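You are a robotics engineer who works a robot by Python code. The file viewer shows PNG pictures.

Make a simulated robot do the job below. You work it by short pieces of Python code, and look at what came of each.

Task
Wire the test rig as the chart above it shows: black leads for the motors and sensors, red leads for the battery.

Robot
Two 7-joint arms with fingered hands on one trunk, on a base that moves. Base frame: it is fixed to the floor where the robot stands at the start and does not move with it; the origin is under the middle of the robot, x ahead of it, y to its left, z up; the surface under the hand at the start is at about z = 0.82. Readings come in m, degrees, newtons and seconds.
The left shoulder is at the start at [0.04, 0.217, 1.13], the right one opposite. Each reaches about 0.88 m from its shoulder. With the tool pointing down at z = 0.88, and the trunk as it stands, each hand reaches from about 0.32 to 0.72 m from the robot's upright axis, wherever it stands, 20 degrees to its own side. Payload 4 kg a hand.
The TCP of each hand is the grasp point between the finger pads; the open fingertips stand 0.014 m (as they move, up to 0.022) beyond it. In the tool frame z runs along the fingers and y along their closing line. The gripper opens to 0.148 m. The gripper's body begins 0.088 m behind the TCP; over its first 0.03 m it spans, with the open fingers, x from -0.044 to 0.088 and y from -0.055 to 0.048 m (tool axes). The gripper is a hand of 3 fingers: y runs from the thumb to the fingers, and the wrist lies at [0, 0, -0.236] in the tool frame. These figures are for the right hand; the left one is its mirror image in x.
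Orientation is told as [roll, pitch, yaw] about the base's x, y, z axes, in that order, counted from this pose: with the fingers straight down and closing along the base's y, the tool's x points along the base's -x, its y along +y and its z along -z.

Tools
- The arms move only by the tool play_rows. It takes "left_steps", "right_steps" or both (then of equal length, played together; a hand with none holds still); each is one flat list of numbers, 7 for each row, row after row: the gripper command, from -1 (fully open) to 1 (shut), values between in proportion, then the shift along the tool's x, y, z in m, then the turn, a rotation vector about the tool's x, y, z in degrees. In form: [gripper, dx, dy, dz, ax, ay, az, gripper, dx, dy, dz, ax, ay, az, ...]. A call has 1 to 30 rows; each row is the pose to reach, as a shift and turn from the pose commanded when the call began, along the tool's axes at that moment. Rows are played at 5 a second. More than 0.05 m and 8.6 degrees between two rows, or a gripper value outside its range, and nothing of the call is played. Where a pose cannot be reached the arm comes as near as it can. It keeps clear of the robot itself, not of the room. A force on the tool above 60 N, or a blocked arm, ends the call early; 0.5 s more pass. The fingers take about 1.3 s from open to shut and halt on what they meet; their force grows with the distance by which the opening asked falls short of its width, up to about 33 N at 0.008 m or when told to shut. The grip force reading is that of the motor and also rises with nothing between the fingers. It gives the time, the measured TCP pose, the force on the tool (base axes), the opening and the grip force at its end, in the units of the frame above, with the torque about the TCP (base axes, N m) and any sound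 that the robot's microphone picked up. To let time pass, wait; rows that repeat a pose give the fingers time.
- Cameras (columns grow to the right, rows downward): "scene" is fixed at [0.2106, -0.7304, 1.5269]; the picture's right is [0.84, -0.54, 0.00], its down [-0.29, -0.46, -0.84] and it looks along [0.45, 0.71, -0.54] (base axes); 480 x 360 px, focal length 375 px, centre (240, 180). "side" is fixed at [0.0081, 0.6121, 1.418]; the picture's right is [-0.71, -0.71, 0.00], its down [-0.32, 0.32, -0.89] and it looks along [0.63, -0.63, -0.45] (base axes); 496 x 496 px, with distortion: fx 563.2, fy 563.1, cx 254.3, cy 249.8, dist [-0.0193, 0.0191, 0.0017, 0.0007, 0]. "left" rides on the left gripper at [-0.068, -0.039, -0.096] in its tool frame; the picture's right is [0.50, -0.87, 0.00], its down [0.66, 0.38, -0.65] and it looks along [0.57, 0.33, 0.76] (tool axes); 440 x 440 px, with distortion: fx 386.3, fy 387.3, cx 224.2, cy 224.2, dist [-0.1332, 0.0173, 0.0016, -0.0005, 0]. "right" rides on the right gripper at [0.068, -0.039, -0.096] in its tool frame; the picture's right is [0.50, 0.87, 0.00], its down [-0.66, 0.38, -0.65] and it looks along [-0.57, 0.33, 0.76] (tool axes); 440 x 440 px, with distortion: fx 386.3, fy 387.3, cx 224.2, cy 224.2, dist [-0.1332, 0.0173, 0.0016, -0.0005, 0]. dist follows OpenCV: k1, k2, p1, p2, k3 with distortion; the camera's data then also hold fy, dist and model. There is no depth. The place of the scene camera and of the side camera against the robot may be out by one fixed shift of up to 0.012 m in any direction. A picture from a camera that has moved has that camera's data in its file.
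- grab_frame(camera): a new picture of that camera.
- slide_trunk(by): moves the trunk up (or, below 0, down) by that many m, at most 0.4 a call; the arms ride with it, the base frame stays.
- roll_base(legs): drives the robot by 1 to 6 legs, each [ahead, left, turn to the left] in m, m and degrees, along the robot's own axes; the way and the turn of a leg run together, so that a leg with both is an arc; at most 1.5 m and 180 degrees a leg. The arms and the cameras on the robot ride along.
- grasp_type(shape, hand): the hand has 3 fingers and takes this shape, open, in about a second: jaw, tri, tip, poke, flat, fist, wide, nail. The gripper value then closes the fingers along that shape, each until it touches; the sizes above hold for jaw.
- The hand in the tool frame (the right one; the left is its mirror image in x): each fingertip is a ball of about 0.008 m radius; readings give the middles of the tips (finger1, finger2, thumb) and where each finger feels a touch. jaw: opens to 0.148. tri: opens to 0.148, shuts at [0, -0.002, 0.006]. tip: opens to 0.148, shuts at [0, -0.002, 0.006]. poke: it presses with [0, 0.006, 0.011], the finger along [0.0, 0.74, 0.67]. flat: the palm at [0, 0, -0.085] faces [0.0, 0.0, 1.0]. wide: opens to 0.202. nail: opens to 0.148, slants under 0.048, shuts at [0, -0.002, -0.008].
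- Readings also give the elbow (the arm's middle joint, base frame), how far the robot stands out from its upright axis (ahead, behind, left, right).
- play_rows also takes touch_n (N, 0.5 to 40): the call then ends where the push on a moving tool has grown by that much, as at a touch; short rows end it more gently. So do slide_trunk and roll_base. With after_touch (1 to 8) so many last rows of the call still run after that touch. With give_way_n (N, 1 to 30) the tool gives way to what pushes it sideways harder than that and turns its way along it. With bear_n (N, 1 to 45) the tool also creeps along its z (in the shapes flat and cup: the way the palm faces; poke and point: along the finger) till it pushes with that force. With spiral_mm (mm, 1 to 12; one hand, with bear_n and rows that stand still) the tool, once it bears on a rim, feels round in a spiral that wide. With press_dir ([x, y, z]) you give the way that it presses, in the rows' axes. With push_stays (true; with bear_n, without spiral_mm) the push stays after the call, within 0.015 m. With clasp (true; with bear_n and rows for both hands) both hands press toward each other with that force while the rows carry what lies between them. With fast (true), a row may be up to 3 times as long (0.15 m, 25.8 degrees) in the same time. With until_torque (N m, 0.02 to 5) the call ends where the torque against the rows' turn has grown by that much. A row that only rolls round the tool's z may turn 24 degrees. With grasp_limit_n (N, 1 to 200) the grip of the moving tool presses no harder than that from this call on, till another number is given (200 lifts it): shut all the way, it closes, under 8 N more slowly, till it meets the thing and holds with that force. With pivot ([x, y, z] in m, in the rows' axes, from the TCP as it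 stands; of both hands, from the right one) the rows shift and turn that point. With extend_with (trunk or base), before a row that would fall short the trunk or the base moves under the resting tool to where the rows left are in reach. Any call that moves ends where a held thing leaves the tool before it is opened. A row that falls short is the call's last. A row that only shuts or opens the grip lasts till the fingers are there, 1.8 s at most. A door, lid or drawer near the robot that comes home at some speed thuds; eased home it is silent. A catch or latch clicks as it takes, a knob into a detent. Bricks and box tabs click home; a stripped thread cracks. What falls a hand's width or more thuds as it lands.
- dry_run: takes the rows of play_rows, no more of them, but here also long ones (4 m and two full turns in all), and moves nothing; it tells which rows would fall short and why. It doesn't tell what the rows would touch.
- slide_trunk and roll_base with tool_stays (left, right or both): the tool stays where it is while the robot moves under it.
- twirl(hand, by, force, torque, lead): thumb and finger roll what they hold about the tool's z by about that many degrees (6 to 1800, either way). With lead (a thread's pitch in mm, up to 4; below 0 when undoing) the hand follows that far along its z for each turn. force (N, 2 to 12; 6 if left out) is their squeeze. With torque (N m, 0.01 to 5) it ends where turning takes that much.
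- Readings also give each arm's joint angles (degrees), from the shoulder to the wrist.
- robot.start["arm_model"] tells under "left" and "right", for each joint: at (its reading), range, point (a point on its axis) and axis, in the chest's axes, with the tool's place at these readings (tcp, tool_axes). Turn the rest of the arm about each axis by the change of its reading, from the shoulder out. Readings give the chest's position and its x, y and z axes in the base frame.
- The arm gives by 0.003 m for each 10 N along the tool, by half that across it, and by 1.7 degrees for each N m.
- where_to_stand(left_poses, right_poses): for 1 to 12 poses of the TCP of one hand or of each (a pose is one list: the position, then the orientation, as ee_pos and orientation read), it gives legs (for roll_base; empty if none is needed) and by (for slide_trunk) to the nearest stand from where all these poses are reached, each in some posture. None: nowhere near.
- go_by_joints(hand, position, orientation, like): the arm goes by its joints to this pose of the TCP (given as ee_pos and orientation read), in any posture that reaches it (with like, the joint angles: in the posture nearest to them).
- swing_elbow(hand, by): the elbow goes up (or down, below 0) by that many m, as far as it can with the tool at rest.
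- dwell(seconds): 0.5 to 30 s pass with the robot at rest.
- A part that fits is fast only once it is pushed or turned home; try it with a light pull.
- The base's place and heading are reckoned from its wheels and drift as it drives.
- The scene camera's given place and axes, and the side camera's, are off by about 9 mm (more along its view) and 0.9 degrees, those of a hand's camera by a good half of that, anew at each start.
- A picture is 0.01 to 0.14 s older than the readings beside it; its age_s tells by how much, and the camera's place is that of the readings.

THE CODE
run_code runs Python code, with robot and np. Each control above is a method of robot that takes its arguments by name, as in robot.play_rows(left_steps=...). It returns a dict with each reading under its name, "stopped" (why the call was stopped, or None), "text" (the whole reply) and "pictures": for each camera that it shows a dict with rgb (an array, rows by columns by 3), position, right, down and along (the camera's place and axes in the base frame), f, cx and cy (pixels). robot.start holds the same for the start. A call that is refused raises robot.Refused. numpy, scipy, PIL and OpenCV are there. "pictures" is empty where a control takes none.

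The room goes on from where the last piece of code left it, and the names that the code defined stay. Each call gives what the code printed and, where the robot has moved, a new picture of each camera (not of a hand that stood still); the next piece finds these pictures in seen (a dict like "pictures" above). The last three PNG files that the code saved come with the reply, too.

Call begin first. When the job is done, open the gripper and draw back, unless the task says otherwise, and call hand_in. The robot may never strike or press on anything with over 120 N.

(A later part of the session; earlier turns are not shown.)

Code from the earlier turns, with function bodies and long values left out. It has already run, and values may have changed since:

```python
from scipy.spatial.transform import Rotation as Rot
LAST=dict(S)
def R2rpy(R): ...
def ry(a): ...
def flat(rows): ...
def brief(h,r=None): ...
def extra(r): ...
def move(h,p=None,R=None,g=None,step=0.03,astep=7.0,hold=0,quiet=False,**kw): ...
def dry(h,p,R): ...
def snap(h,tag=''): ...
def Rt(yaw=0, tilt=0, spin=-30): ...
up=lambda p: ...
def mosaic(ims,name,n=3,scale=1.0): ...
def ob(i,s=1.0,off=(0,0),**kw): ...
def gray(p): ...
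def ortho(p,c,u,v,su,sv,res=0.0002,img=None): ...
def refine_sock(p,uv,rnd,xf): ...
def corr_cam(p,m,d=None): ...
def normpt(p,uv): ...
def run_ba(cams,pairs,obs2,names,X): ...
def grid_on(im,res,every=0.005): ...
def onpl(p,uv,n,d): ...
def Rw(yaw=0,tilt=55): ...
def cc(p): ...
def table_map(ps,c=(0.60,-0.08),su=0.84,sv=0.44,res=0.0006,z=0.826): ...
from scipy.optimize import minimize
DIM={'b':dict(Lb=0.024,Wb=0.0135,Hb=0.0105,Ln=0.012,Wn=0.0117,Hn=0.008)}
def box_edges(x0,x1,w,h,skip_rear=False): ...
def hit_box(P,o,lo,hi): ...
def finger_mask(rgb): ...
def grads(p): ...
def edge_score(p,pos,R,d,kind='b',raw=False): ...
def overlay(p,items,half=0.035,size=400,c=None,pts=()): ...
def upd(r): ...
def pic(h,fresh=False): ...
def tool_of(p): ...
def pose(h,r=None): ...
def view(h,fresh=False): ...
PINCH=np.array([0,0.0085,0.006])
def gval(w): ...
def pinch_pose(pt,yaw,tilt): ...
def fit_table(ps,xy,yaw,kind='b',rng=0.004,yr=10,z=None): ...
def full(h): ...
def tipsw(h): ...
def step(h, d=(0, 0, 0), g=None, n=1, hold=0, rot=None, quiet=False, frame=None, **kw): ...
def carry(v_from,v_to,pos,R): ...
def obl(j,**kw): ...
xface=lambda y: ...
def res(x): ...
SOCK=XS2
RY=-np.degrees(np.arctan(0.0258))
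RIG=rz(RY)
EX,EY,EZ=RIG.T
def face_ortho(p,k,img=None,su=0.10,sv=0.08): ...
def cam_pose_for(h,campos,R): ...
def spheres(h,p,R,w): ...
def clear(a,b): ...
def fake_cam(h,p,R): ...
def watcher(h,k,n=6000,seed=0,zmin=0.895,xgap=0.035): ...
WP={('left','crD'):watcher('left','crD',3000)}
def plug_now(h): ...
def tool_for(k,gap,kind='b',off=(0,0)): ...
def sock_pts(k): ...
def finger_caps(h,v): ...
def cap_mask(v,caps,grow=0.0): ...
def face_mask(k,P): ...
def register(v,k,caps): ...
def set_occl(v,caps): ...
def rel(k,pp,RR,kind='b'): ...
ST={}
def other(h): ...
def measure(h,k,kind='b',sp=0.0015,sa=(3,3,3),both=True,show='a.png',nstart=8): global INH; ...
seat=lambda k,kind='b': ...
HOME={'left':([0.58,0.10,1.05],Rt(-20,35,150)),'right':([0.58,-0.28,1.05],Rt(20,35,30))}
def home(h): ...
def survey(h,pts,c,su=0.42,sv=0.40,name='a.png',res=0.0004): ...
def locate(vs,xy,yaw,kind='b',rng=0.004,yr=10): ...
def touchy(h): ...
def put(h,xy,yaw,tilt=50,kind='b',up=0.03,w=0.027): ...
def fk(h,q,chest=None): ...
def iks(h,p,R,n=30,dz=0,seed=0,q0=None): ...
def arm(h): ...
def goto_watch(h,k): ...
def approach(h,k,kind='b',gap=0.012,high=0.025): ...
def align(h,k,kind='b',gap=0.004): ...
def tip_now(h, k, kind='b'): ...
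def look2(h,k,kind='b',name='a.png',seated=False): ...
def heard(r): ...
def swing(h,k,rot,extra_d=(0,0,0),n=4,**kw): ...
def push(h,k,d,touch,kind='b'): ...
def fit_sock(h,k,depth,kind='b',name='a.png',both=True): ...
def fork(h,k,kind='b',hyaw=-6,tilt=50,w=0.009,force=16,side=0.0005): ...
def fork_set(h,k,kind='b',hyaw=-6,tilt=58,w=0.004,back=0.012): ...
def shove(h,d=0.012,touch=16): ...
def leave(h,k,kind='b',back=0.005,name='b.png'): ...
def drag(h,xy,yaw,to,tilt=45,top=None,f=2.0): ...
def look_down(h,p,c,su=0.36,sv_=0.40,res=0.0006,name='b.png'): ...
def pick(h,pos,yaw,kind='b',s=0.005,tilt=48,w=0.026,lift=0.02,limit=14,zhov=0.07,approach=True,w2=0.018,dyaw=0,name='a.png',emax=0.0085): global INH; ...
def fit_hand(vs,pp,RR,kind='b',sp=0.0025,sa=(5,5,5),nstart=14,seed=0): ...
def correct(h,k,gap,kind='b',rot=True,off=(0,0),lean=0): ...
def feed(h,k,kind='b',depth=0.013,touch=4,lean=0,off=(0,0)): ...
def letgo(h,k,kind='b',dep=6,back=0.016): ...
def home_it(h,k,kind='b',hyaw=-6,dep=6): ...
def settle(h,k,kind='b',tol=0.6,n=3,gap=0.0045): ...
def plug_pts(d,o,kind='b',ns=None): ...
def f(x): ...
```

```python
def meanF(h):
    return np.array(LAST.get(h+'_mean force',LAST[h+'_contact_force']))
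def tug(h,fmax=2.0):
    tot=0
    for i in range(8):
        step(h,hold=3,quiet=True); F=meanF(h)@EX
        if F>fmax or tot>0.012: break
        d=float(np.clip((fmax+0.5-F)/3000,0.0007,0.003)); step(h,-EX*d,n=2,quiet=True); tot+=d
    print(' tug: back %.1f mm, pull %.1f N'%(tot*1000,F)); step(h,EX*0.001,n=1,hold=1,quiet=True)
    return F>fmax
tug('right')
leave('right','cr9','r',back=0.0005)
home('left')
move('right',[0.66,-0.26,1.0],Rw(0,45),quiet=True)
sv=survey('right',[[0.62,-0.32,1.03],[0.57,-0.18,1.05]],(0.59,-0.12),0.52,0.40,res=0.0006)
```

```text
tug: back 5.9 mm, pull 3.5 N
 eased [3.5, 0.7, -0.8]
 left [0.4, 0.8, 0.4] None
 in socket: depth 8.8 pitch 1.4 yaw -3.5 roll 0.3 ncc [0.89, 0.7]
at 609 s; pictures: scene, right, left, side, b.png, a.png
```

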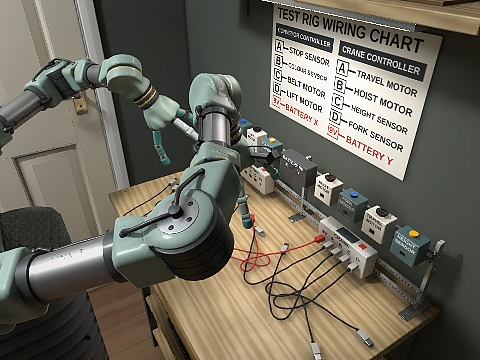

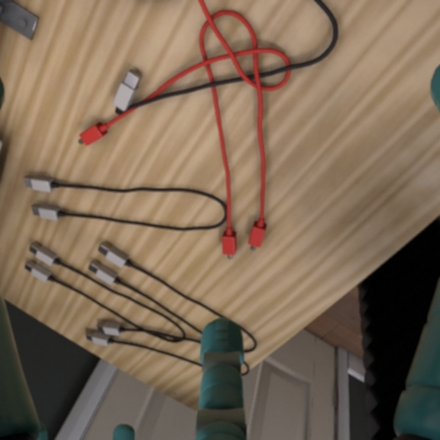

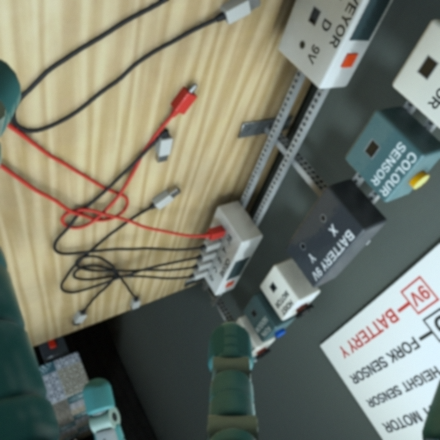

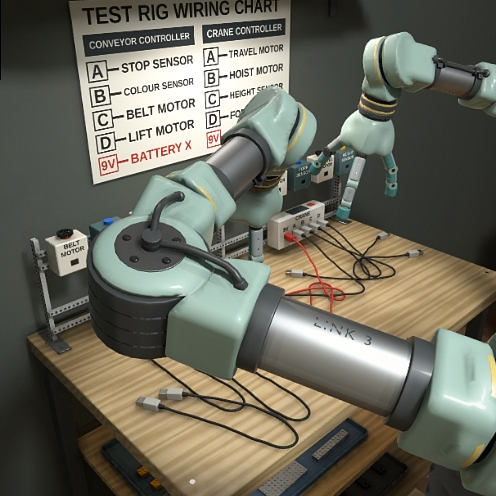

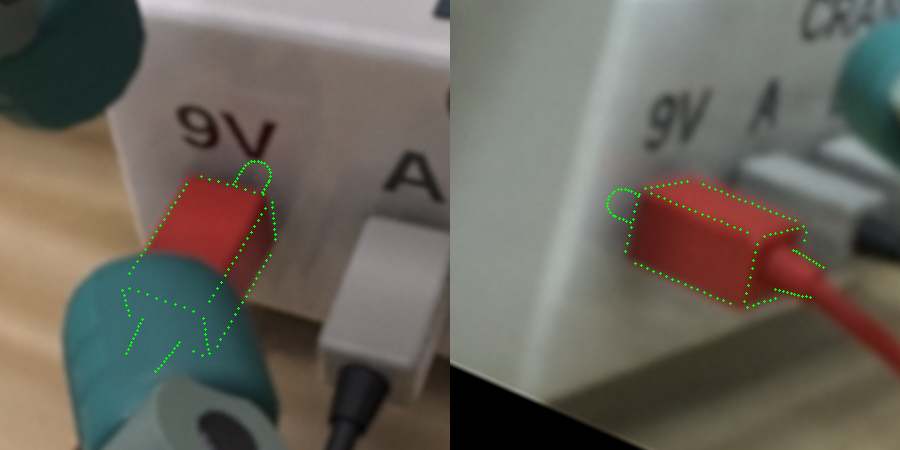

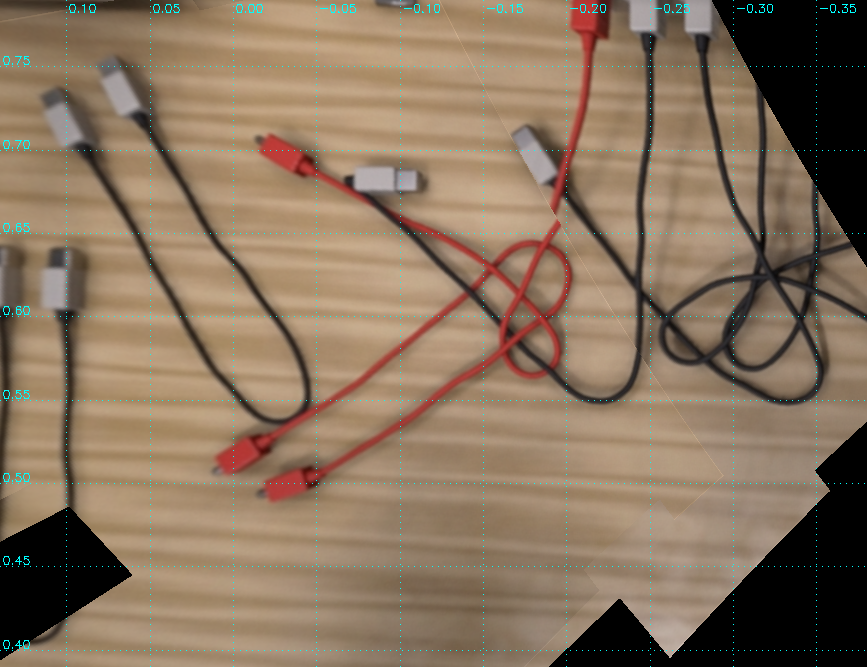

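```python
def repush(h,k,kind='b',hyaw=-6,force=13):
    R=Rw(RY+hyaw,58); d=DIM[kind]
    a=SOCK[k]-EX*(d['Lb']+0.016)
    move(h,a-EX*0.02+EZ*0.07-R@PINCH,R,g=gval(0.02),quiet=True,hold=1)
    move(h,a+EZ*0.002-R@PINCH,R,step=0.006,quiet=True,hold=2,touch_n=5)
    fit_sock(h,k,d['Ln']*1000,kind,name=None,both=False); ims=ST['im']
    ST['sp']=SOCK[k]-EX*(d['Lb']+0.001)+(ST['sp']-SOCK[k])@EY*EY; ST['sR']=RIG
    fork_set(h,k,kind,hyaw=hyaw); r=shove(h,0.011,force)
    step(h,-EX*0.007,n=3,hold=1,quiet=True); step(h,g=gval(0.019),hold=3,quiet=True); step(h,-EX*0.004,n=2,hold=1,quiet=True)
    fit_sock(h,k,d['Ln']*1000,kind,name=None,both=False); mosaic(ims+ST['im'],'b.png',2)
    step(h,-EX*0.016+EZ*0.045,n=9,quiet=True,touch_n=5)
move('right',[0.66,-0.24,1.0],Rw(0,45),quiet=True)
repush('right','cr9','r')
```

```text
in socket: depth 9.1 pitch -0.2 yaw -3.7 roll 0.6 ncc [0.88]
 fork set [-1.2, 0.0, 0.9] 5.0 [[0.0079, 0.0039, 0.0049], [-0.0076, 0.0027, 0.005], [-0.0001, -0.0064, 0.0042]] right_touch: [[0.0031, 0.001, 0.0096], [-0.0031, 0.0014, 0.0091], [0.0003, -0.0013, 0.0074]]
 shove [2.3 0.2 0.7] [-5.9, 0.2, 0.1] stopped [] [[0.0079, 0.0031, 0.005], [-0.0068, 0.0049, 0.0049], [0.0003, -0.0045, 0.003]] right_touch: [[0.0034, 0.0017, 0.0092], [-0.0023, 0.0026, 0.0076], [-0.0015, -0.0009, 0.0086]]
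 in socket: depth 9.9 pitch 2.7 yaw -0.2 roll -2.7 ncc [0.88]
at 627 s; pictures: scene, right, side, b.png
```

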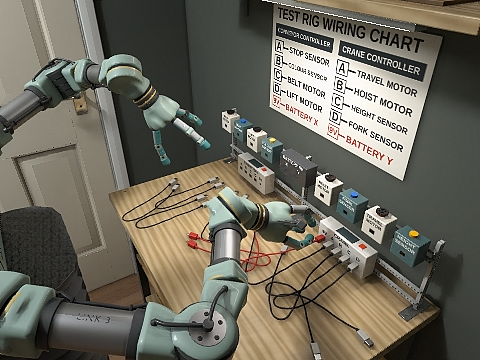

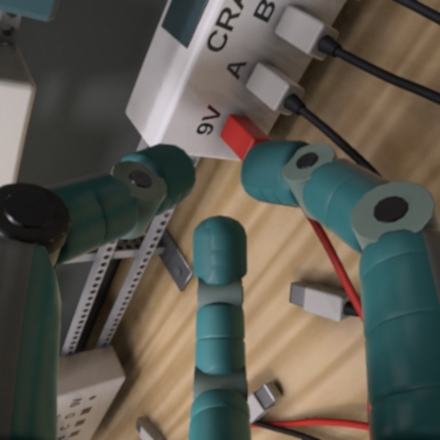

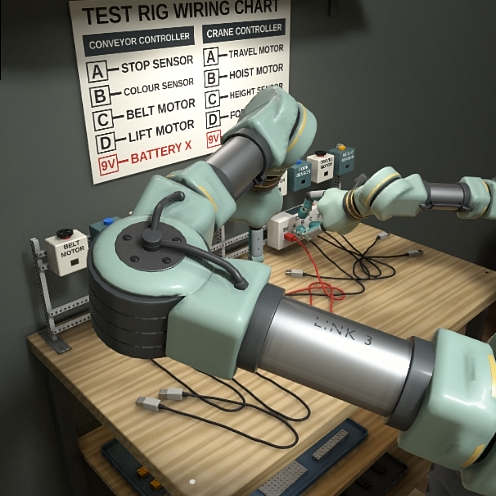

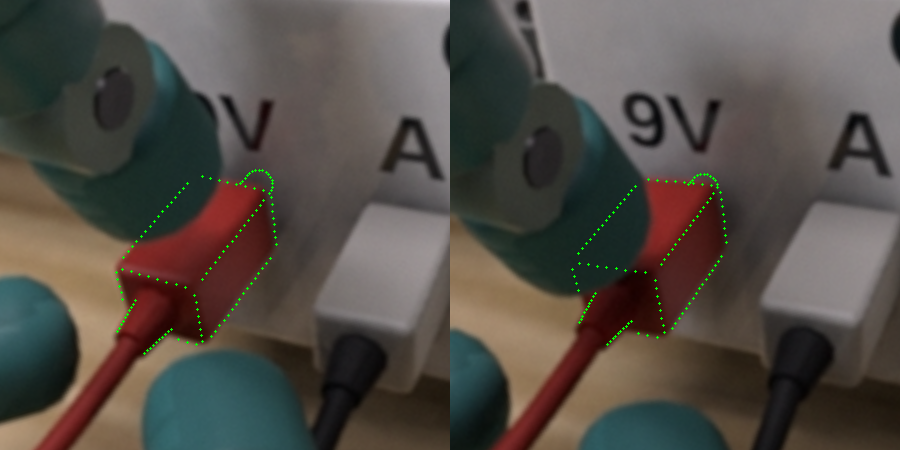

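```python
move('right',*HOME['right'],g=-1,quiet=True)
move('left',[0.55,0.36,1.04],Rw(0,45),g=gval(0.027)); arm('left')
sols=iks('left',np.array([0.55,0.36,1.04]),Rw(0,45),n=1,q0=[85,70,-67,116,92,-87,-111]); print(sols)
q=sols[0][0]; qa=np.array(LAST['left_joint angles'])
path=np.array([fk('left',qa+(q-qa)*t)[0] for t in np.linspace(0,1,7)]); print(path)
if path[:,0].max()<0.66 and path[:,2].max()<1.32 and path[:,2].min()>0.98:
    r=upd(robot.go_by_joints(hand='left',position=[0.55,0.36,1.04],orientation=R2rpy(Rw(0,45)).tolist(),like=q.tolist())); brief('left'); extra(r); arm('left')
    sv=survey('left',[[0.57,0.33,1.04],[0.60,0.20,1.04]],(0.59,0.12),0.46,0.42,res=0.0006)
```

```text
left t 632.0 pos [0.5495, 0.361, 1.0391] ori [-44.7, 0.2, 89.9] F [0.5, 0.0, -1.2] w 0.0288 gf 10.9 stop None
left [113.1, 70.2, -95.5, 119.1, -134.1, 84.4, 28.2] elbow [0.1817, 0.55, 1.1546]
[(array([  92.,   69.,  -70.,  118.,   96.,  -95., -102.]), 26, array([0.2 , 0.55, 1.11]))]
[[0.5445 0.3598 1.0428]
 [0.5157 0.2222 1.0752]
 [0.4996 0.1573 1.1835]
 [0.5358 0.1947 1.2777]
 [0.5974 0.2837 1.2688]
 [0.614  0.3489 1.1605]
 [0.5495 0.3642 1.0389]]
left t 639.4 pos [0.5495, 0.3614, 1.0404] ori [-45.1, -0.1, 89.9] F [0.5, -0.7, 0.5] w 0.0274 gf 0.1 stop None
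left [98.7, 69.9, -77.7, 119.3, 95.2, -91.6, -102.3] elbow [0.1897, 0.5518, 1.122]
at 643 s; pictures: scene, right, left, side, a.png
```

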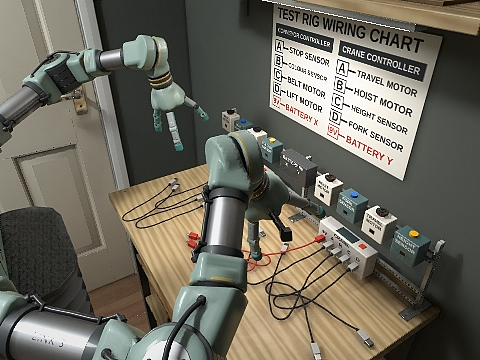

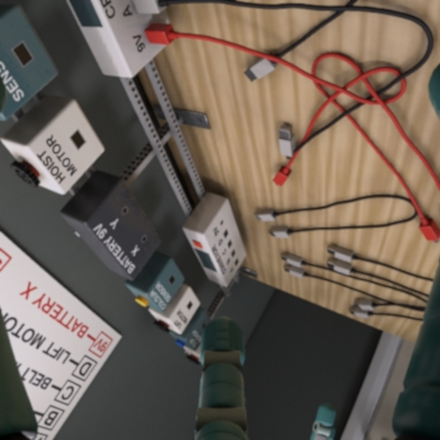

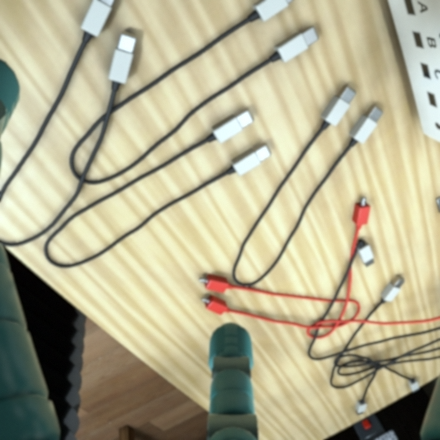

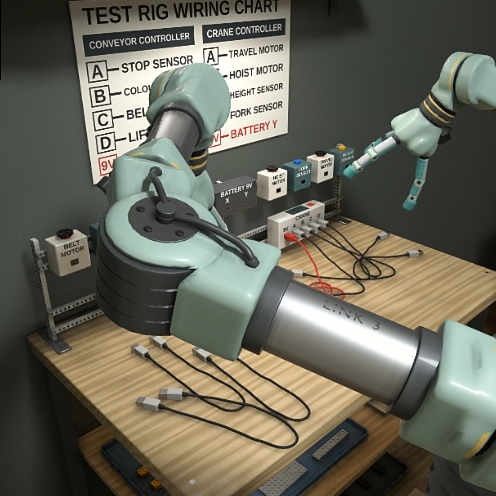

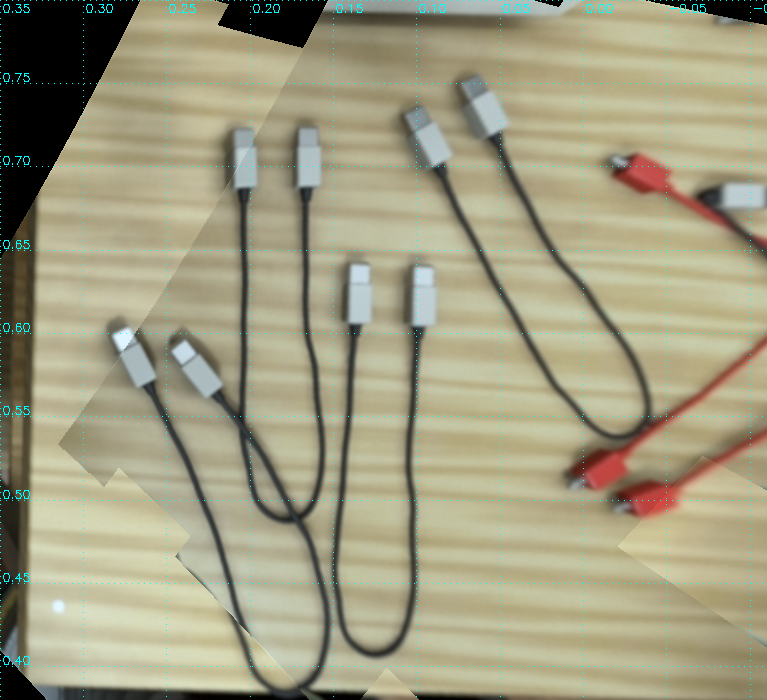

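```python
pos,yaw,vv=locate(sv,(0.703,0.166),0)
ok=pick('left',pos,yaw,s=0.004,tilt=48,w=0.025,name='b.png'); arm('left')
if ok and LAST['left_width']>0.0055:
    WP[('right','cvA')]=watcher('right','cvA',3000); print(dry('right',*WP[('right','cvA')]))
```

```text
located [0.6864 0.1675 0.8267] -3.1 1139 2
 located [0.6865 0.1678 0.8267] 0.6 344 1
 located [0.6851 0.1677 0.8267] 0.4 439 1
 pinch in plug frame [ 4.6 -1.3  1.3] left_touch: [[-0.0175, 0.0149, 0.0116], [0.0198, 0.0161, 0.0109], -]
 down2 left_touch: [[-0.0149, 0.0129, 0.0114], [0.0154, 0.0148, 0.0108], -]
 held w 0.0069 14.3 [[-0.0113, 0.0067, 0.0047], [0.0119, 0.0066, 0.005], [0.0001, -0.0036, 0.0037]] left_touch: [[-0.007, 0.0058, 0.0057], [0.0077, 0.0059, 0.0053], [-0.0005, -0.0003, 0.0078]]
 in hand 277.6 [0.5, 0.8, 0.0, -1.8, -0.9, 1.8]
left [78.2, 34.8, -85.7, 95.8, 58.3, -79.0, -88.0] elbow [0.3533, 0.4009, 1.0315]
cvA cost 1.45 [ -0.1049   0.1202   0.0961  74.8516  52.9809 109.0552] cam-T [-0.1227 -0.2428  0.0924] uv [120.0387  48.4081]
every row is in reach
right fingertips at the last pose, as now bent (base frame): [[0.598, 0.03, 0.919], [0.664, 0.096, 1.026], [0.737, 0.009, 0.941]]
at 660 s; pictures: scene, left, side, b.png
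```

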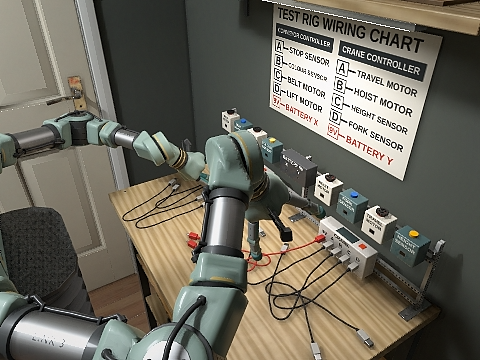

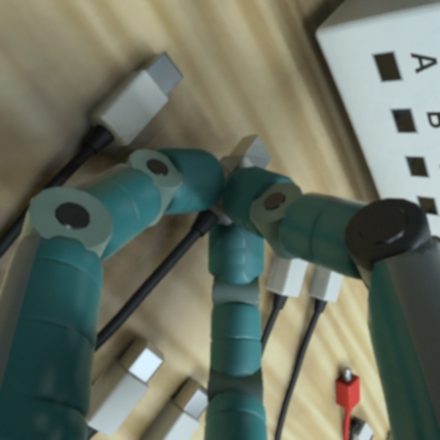

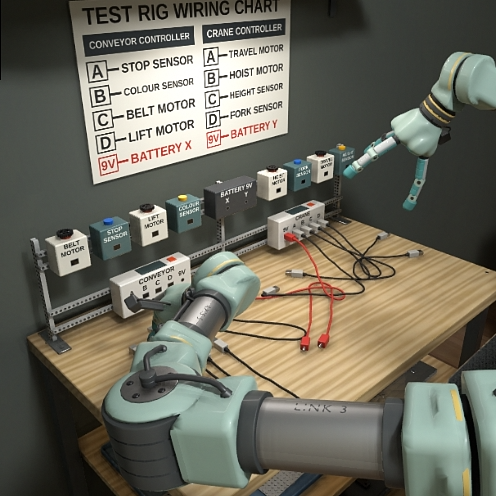

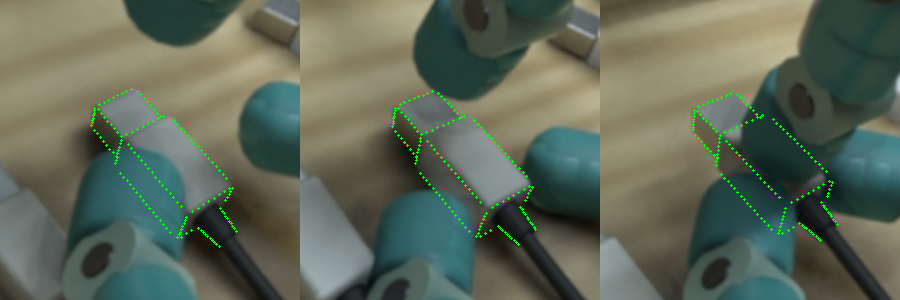

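```python
goto_watch('right','cvA'); arm('right')
if approach('left','cvA'):
    align('left','cvA'); settle('left','cvA',n=2)
    dep,r=feed('left','cvA',touch=5); look2('left','cvA',name='b.png')
```

```text
right [76.1, 15.7, -55.1, 65.4, 114.9, -78.5, -84.0] elbow [0.392, -0.2923, 1.0236]
left t 670.1 pos [0.7398, 0.1625, 0.8824] ori [-51.0, -1.7, 86.5] F [0.1, -0.1, 0.5] w 0.0075 gf 13.5 stop None
 ncc [0.89, 0.85] sh [[-1.1, -0.9, -0.4], [0.1, -0.1, -0.1]] fit [(454.6, [0.7, -0.2, -0.6, -0.3, -2.3, 1.6]), (454.6, [0.7, -0.2, -0.6, -0.4, -2.3, 1.6])]
 tip [-11.12   0.72   0.13] ang [-0.3 -2.3  1.5]
 ncc [0.66, 0.82] sh [[0.0, 0.4, -0.3], [0.1, -0.1, -0.2]] fit [(475.2, [0.4, -0.1, -0.3, -1.1, -0.2, 0.3]), (475.2, [0.4, -0.1, -0.3, -1.1, -0.2, 0.3])]
 tip [-4.   -0.1   0.63] ang [-1.  -0.4  0.8]
 ncc [0.67, 0.82] sh [[-0.1, 0.5, -0.4], [0.1, -0.1, -0.2]] fit [(472.0, [0.0, -0.0, 0.1, -0.4, -0.3, -0.0]), (472.0, [0.0, -0.0, 0.1, -0.4, -0.3, -0.0])]
 tip [-3.84 -0.15  0.05] ang [-1.5 -0.6  0.7]
 fed to [ 4.6  0.7 -0.5] F [1.1, 0.0, 0.1] stopped [] left_touch: [[-0.0073, 0.0061, 0.005], [0.0069, 0.0061, 0.0051], [0.0003, 0.0002, 0.0081]]
at 676 s; pictures: scene, right, left, side, a.png, b.png
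```

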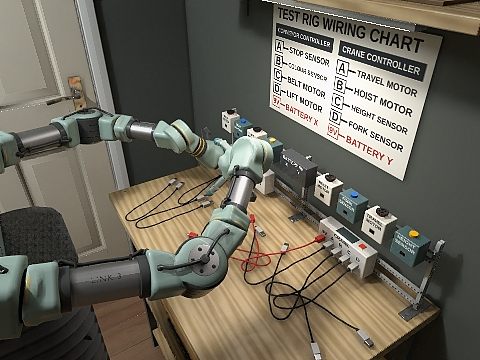

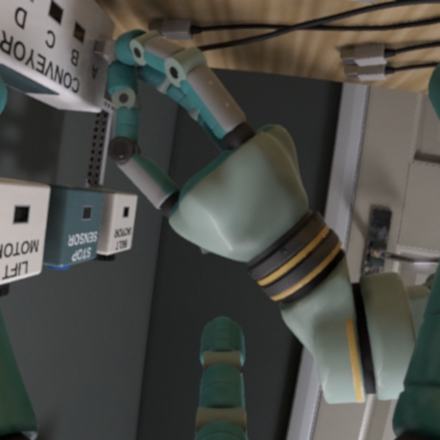

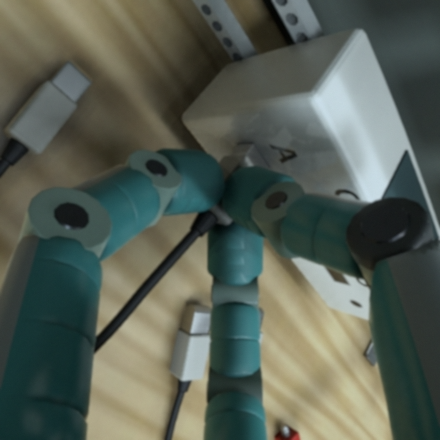

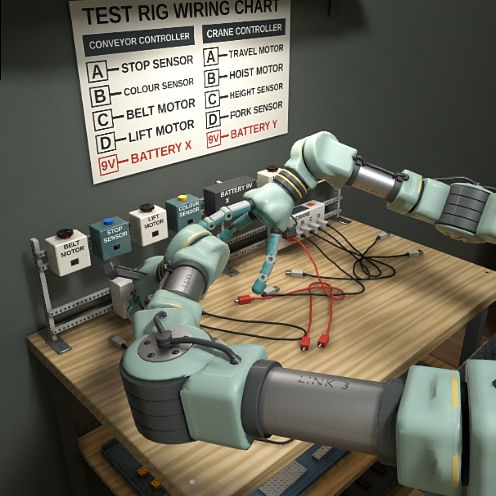

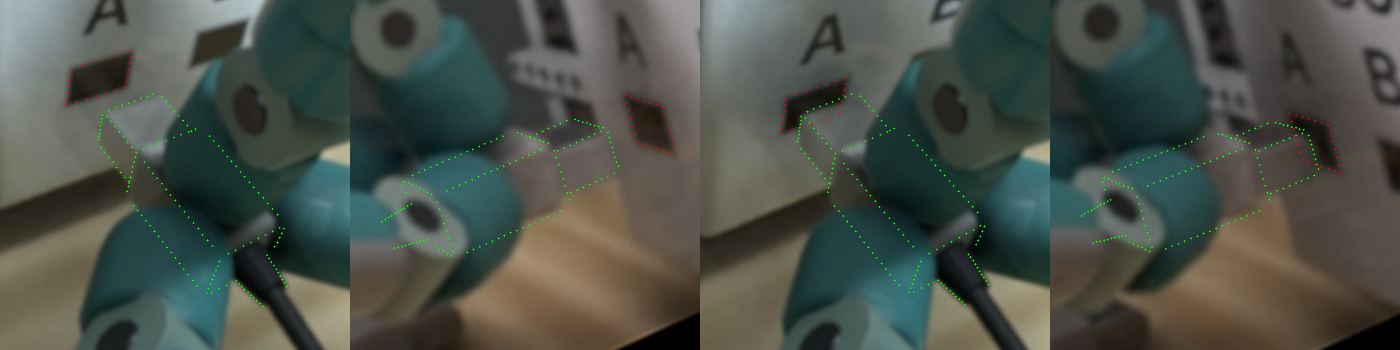

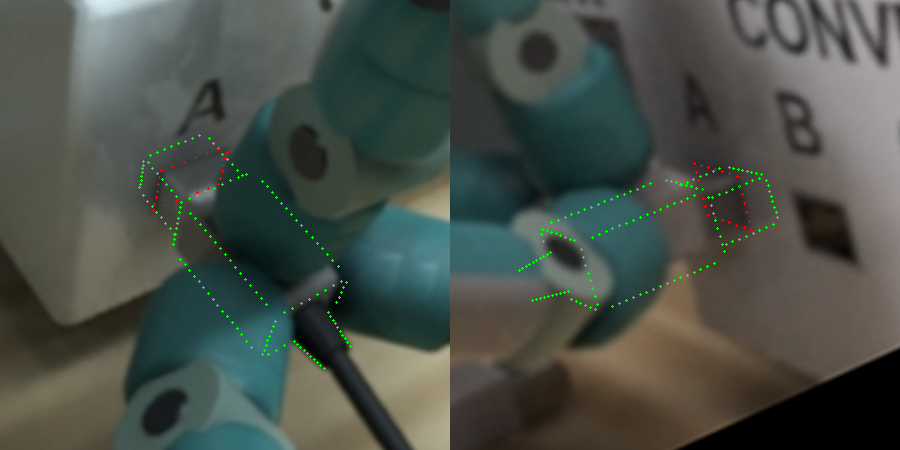

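```python
def home_it(h,k,kind='b',hyaw=-6,dep=6):
    dep=min(dep,letgo(h,k,kind,dep)+1.5); ims=ST['im']
    if dep<3: mosaic(ims,'a.png',2); print('too shallow'); return False
    d=DIM[kind]; dfit=((ST['sp']-SOCK[k])@EX+d['Lb']+d['Ln'])*1000
    if dfit>dep: ST['sp']=ST['sp']-ST['sR'][:,0]*(dfit-dep)/1000; 
    fork_set(h,k,kind,hyaw=hyaw)
    e=RIG.T@(SOCK[k]+EZ*0.0005-ST['fa']); 
    r=step(h,EX*0.002+EY*e[1]*0.85+EZ*e[2]*0.8,n=4,quiet=True,touch_n=12); ok=bool(heard(r))
    r=shove(h,0.011+max(0,(9-dep)/1000),16); ok|=bool(heard(r))
    if not ok and -LAST[h+'_contact_force'][0]<17: r=shove(h,0.003,7); ok|=bool(heard(r))
    mosaic(ims,'a.png',2,0.7)
    return ok
def finish(h,k,kind='b',dep=5,hyaw=0,direct=True):
    if direct:
        r=push(h,k,(DIM[kind]['Ln']*1000+5-dep)/1000,13,kind)
        if heard(r):
            if -LAST[h+'_contact_force'][0]<8: push(h,k,0.0015,8,kind)
            leave(h,k,kind,back=0.004); return True
        step(h,-EX*0.002,n=2,quiet=True); dep=min(8,max(dep,tip_now(h,k,kind)[0]-1))
    ok=home_it(h,k,kind,hyaw,dep)
    if ok: leave(h,k,kind,back=0.007)
    else: look2(h,k,kind,seated=True,name='b.png')
    return ok
ok=finish('left','cvA',dep=dep)
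if ok:
    home('right'); move('left',[0.66,0.22,1.0],Rw(0,45),quiet=True)
    sv=survey('left',[[0.60,0.33,1.03],[0.60,0.20,1.04]],(0.59,0.12),0.46,0.42,res=0.0007,name='c.png')
```

```text
>> heard: snap
 pushed to [12.5  0.6 -0.8] F [-9.6, 0.7, 1.9]  ['heard: snap'] left_touch: [[-0.0073, 0.0072, 0.0054], [0.0066, 0.0069, 0.0048], [0.0006, 0.0007, 0.0072]]
 eased [-3.4, -0.2, 0.2]
 left [0.3, 0.1, -0.7] None
 in socket: depth 10.7 pitch 1.5 yaw -4.1 roll 3.4 ncc [0.54, 0.86]
at 694 s; pictures: scene, right, left, side, b.png, c.png
```

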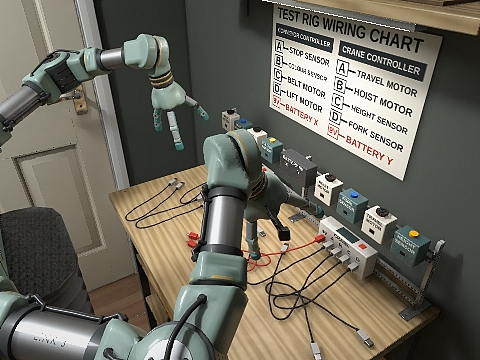

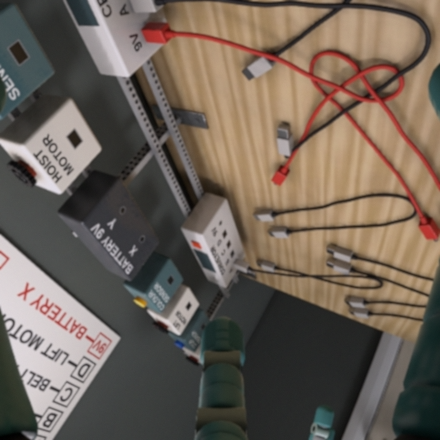

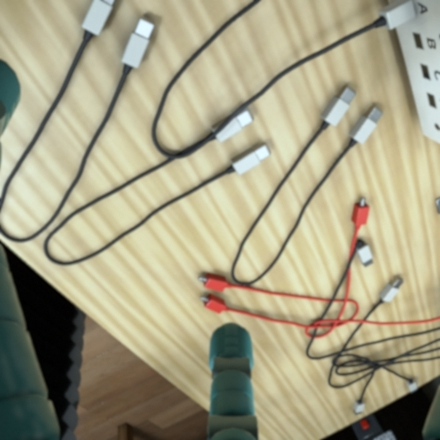

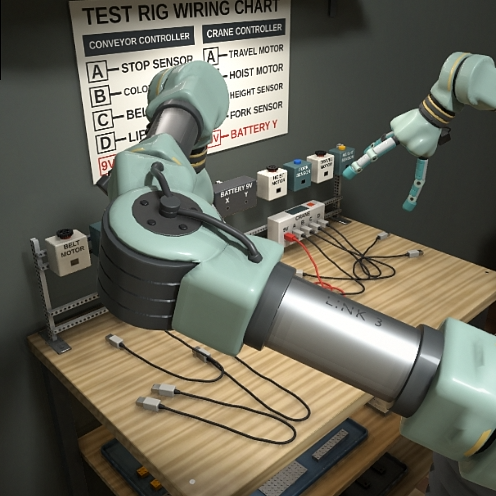

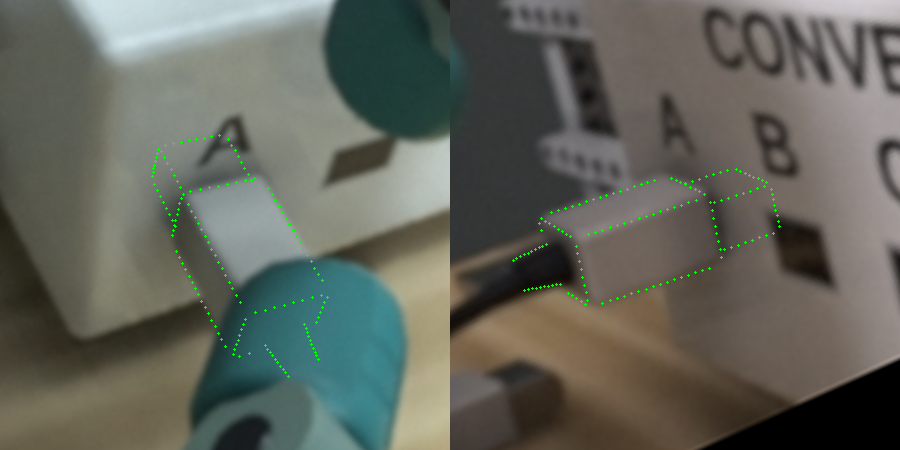

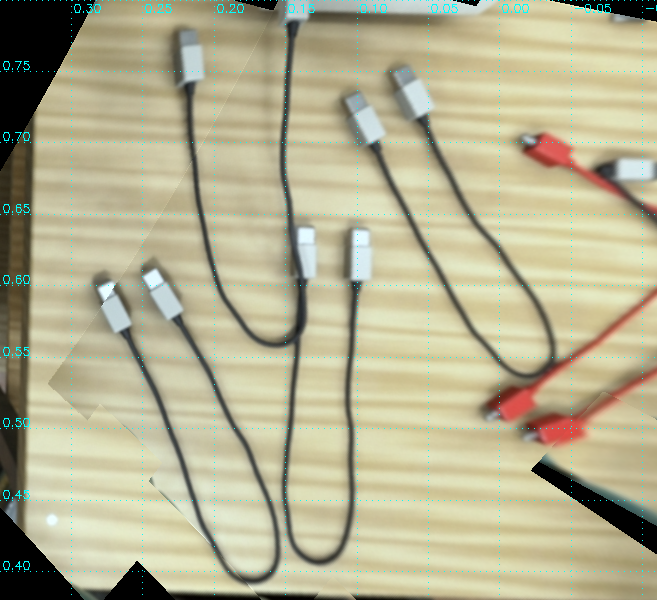

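```python
def insert(h,k,kind='b',lean=0,direct=False,via=None):
    if via is not None:
        pc,Rc=pose(h); move(h,[pc[0],pc[1],via[2]+0.01],step=0.01,quiet=True,touch_n=5)
        r=move(h,*pinch_pose(via,0,48),step=0.012,astep=4,quiet=True,touch_n=5)
        if r['stopped']: return False
    goto_watch(other(h),k)
    if not approach(h,k,kind): return False
    align(h,k,kind); settle(h,k,kind,n=2)
    if min(q['ncc'] for q in ST['qs'])<0.4 or max(abs(ST['e'][1:]))>1.5: print('unsure'); return False
    dep,r=feed(h,k,kind,lean=lean,touch=5,depth=DIM[kind]['Ln']+0.002)
    if heard(r): push(h,k,0.002,8,kind); leave(h,k,kind,back=0.003); return True
    if dep<3: look2(h,k,kind,name='b.png'); return False
    return finish(h,k,kind,dep,hyaw=2*lean,direct=direct)
pos,yaw,vv=locate(sv,(0.595,0.235),30)
ok=pick('left',pos,yaw,s=0.004,tilt=47,w=0.025,name='c.png')
if ok and LAST['left_width']>0.0055:
    ok=insert('left','cvB',lean=3,via=[0.69,0.14,0.90])
```

```text
located [0.5792 0.227  0.8267] 32.1 1307 2
 located [0.5784 0.2267 0.8267] 31.5 337 1
 located [0.5777 0.2267 0.8267] 32.5 446 1
 pinch in plug frame [ 4.1 -0.4  1.7] left_touch: [[-0.0176, 0.0148, 0.0135], [0.0162, 0.0151, 0.0133], -]
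 down2 None
 held w 0.0056 14.3 [[-0.0119, 0.0069, 0.0051], [0.0126, 0.0071, 0.0052], [-0.0001, -0.0029, 0.0044]] left_touch: [[-0.0074, 0.0069, 0.0052], [0.007, 0.0059, 0.0042], [0.0004, 0.002, 0.0067]]
 in hand 260.9 [-1.2, 0.1, -2.2, -2.1, 0.9, 0.4]
cvB cost 1.46 [ -0.105    0.1218   0.0955  75.      52.8248 108.7629] cam-T [-0.1221 -0.2446  0.0922] uv [120.0802  50.1694]
left t 727.8 pos [0.741, 0.1327, 0.884] ori [-52.4, -2.2, 88.4] F [-0.6, -0.2, -0.2] w 0.0057 gf 13.4 stop None
 ncc [0.93, 0.84] sh [[-0.4, 0.4, -0.6], [-0.2, 0.2, 0.1]] fit [(433.5, [0.1, 0.3, -0.9, 1.6, 1.5, 0.5]), (433.5, [0.1, 0.3, -0.9, 1.6, 1.5, 0.5])]
 tip [-12.13   0.16   0.75] ang [1.7 1.1 0.8]
 ncc [0.85, 0.8] sh [[-0.6, 0.3, -0.8], [-0.2, 0.2, 0.3]] fit [(443.5, [0.7, -0.1, -0.2, -1.0, -0.9, 1.0]), (443.5, [0.7, -0.2, -0.2, -1.2, -0.9, 0.9])]
 tip [-4.83 -0.3  -0.35] ang [-1.  -0.8  0.6]
 fed to [ 2.5 -0.3 -0.1] F [-0.8, 0.2, -0.3] stopped [] left_touch: [[-0.0063, 0.0037, 0.0083], -, -]
at 731 s; pictures: scene, right, left, side, c.png, a.png, b.png
```

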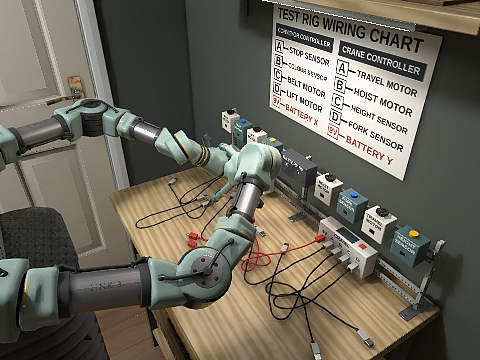

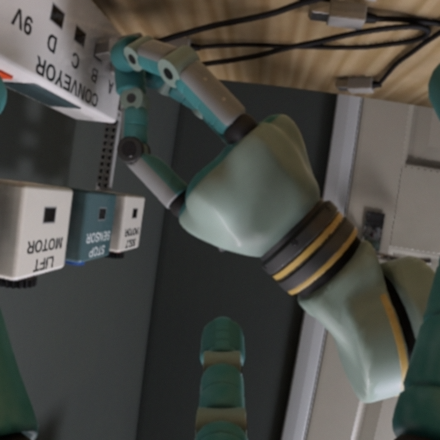

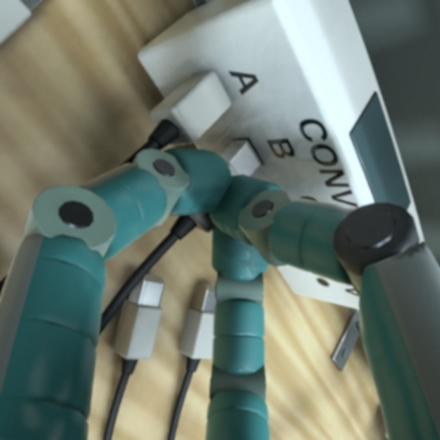

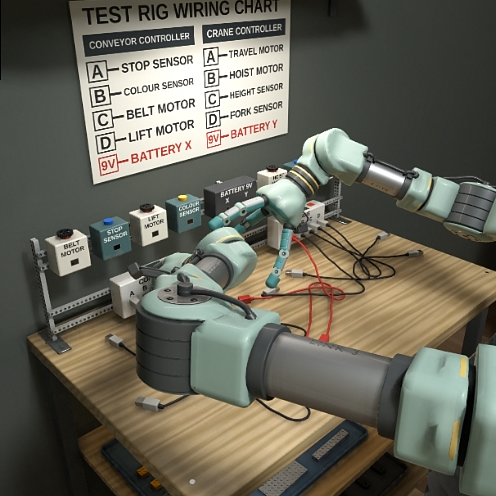

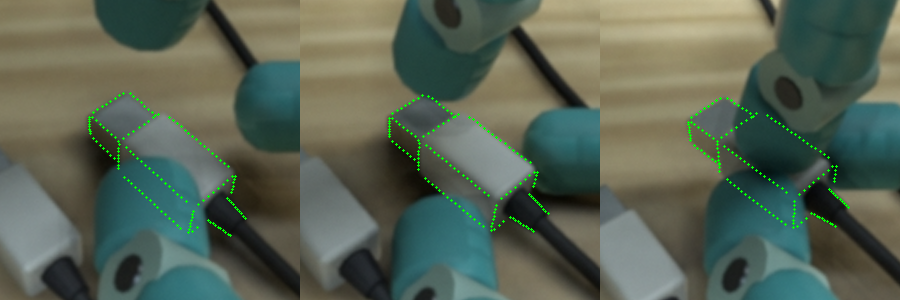

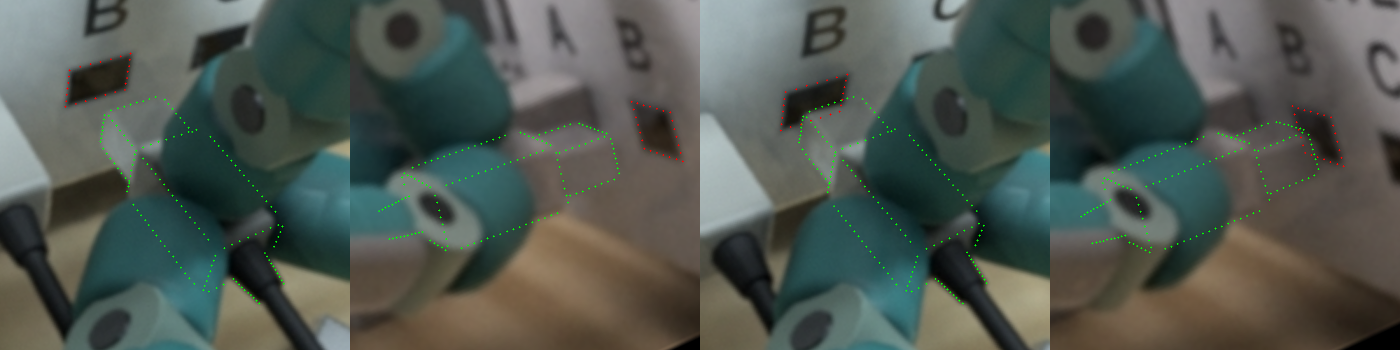

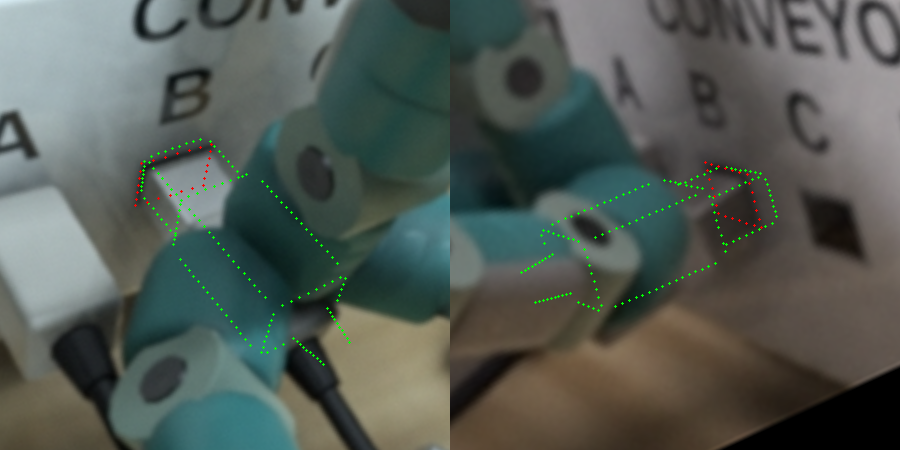

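```python
print(LAST['stopped'],LAST['left_width'],LAST['left_finger_force'],LAST['left_fingertips'])
r=upd(robot.dwell(seconds=0.5)); print(LAST['left_width'],LAST['left_finger_force'],LAST['left_fingertips'],touchy('left'),meanF('left'))
vs=[view('left',True),view('right',True)]
mosaic([overlay(v,[],0.04,600,c=SOCK['cvB']-EX*0.02) for v in vs],'a.png',2)
```

```text
stopped in row 7 (left hand): the held thing left the tool; the commanded pose is now the measured one 0.0045 14.2 [[-0.0111, 0.0044, 0.0047], [0.0112, 0.0025, 0.0056], [-0.0004, -0.0015, 0.0025]]
0.0052 14.5 [[-0.0111, 0.0025, 0.0042], [0.0112, 0.0025, 0.0056], [-0.0004, -0.0015, 0.0025]] left_touch: [[-0.0055, 0.0037, 0.0085], -, -] [-0.13  0.07 -0.1 ]
at 732 s; pictures: scene, side, a.png
```

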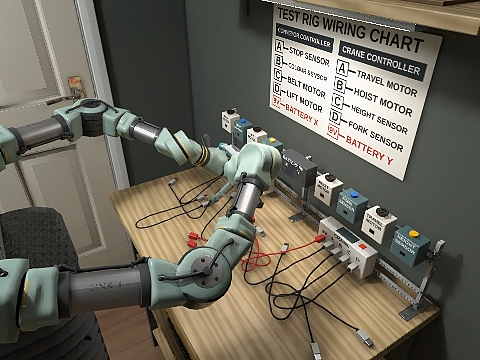

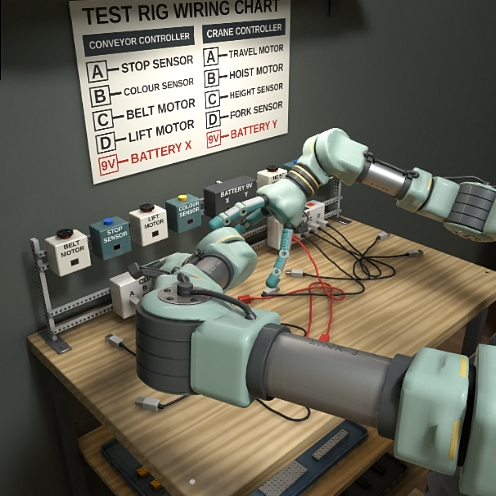

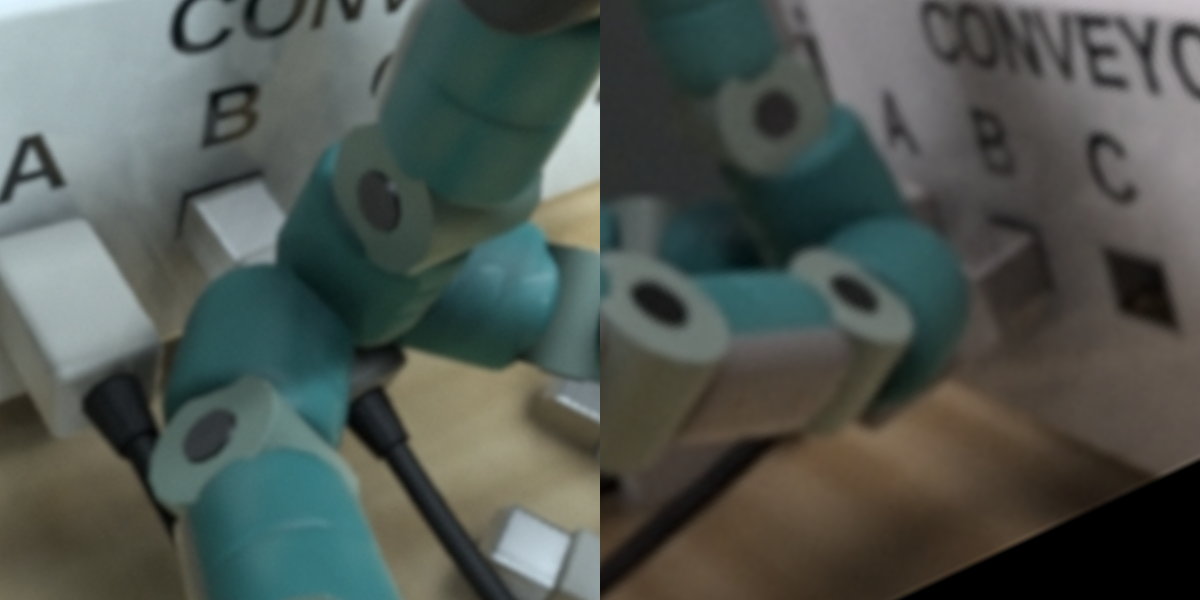

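```python
step('left',-EX*0.001+EZ*0.002,g=gval(0.012),n=3,hold=2,quiet=True)
step('left',-EX*0.008+EZ*0.001,g=gval(0.023),n=4,hold=2,quiet=True); print(touchy('left'))
vs=[view('left',True),view('right',True)]; caps=finger_caps('left',vs[0])
qs=[register(v,'cvB',caps+[(SOCK['cvB'],SOCK['cvB']-EX*0.04-EZ*0.01,0.011)]) for v in vs]
for q in qs: set_occl(q,caps)
def fit_free(qs,pp,RR,kind='b',sx=(2,2,2,4,8,6),n=1500):
    d=DIM[kind]; c0=np.array([d['Lb']+d['Ln']/2,0,0]); rng=np.random.default_rng(0); sx=np.array(sx,float)
    def mk(x):
        R=RR@Rot.from_rotvec(x[3:]*3,degrees=True).as_matrix(); return pp+RR@(c0+x[:3]/1000)-R@c0,R
    sg=sx/[1,1,1,3,3,3]
    f=lambda x:-sum(edge_score(v,*mk(x),d,kind) for v in qs)+1.5*((x/sg)**2).sum()
    Xs=rng.normal(size=(n,6))*sg; Xs=Xs[np.argsort([f(x) for x in Xs])[:14]]
    nm=lambda x,n,s:minimize(f,x,method='Nelder-Mead',options=dict(maxfev=n,xatol=0.02,fatol=0.02,initial_simplex=x+np.vstack([np.zeros(6),np.eye(6)*s])))
    ss=sorted([nm(x,150,0.7) for x in Xs],key=lambda s:s.fun)[:3]; s=min([nm(s.x,300,0.4) for s in ss],key=lambda s:s.fun)
    return mk(s.x)
RR=RIG@ry(-15); pp=SOCK['cvB']+EX*0.002-RR@[0.0348,0,0]
p6,R6=fit_free(qs,pp,RR); print(rel('cvB',p6,R6))
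mosaic([overlay(q,[(p6,R6,DIM['b'],'b')],0.04,500) for q in qs],'a.png',2)
```

```text
None
(array([ 8.4094, -2.7621,  0.6915]), array([  4.0998, -14.71  ,   7.259 ]))
at 735 s; pictures: scene, left, side, a.png
```

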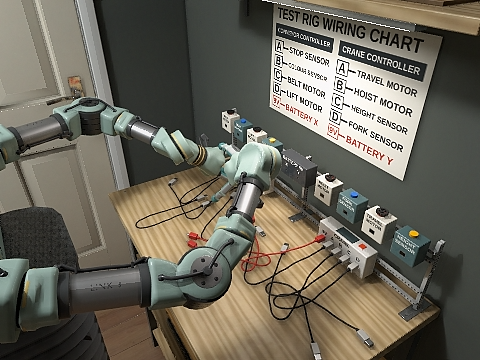

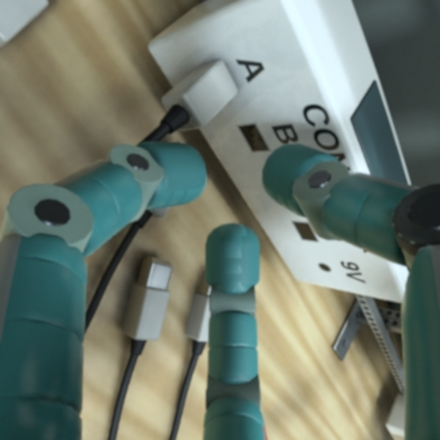

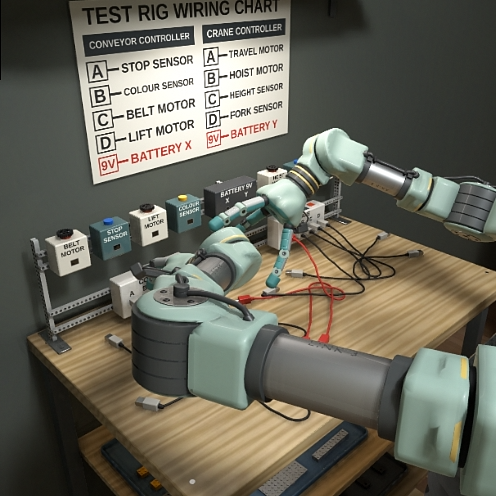

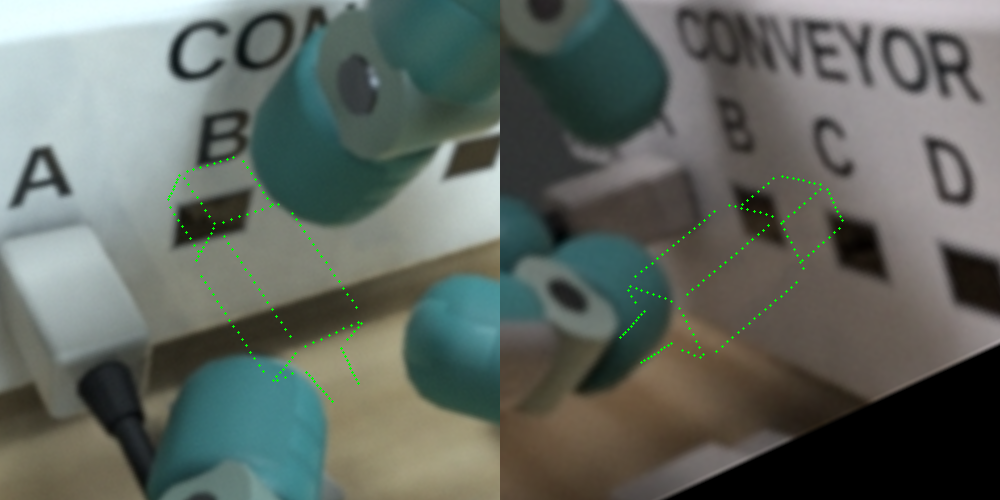

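```python
step('left',-EX*0.02+EZ*0.05,n=8,quiet=True)
home('right'); move('left',[0.66,0.20,1.0],Rw(0,45),quiet=True)
sv=survey('left',[[0.60,0.31,1.03],[0.66,0.19,0.99]],(0.64,0.14),0.36,0.34,res=0.0005,name='c.png')
```

```text
at 745 s; pictures: scene, right, left, side, c.png
```

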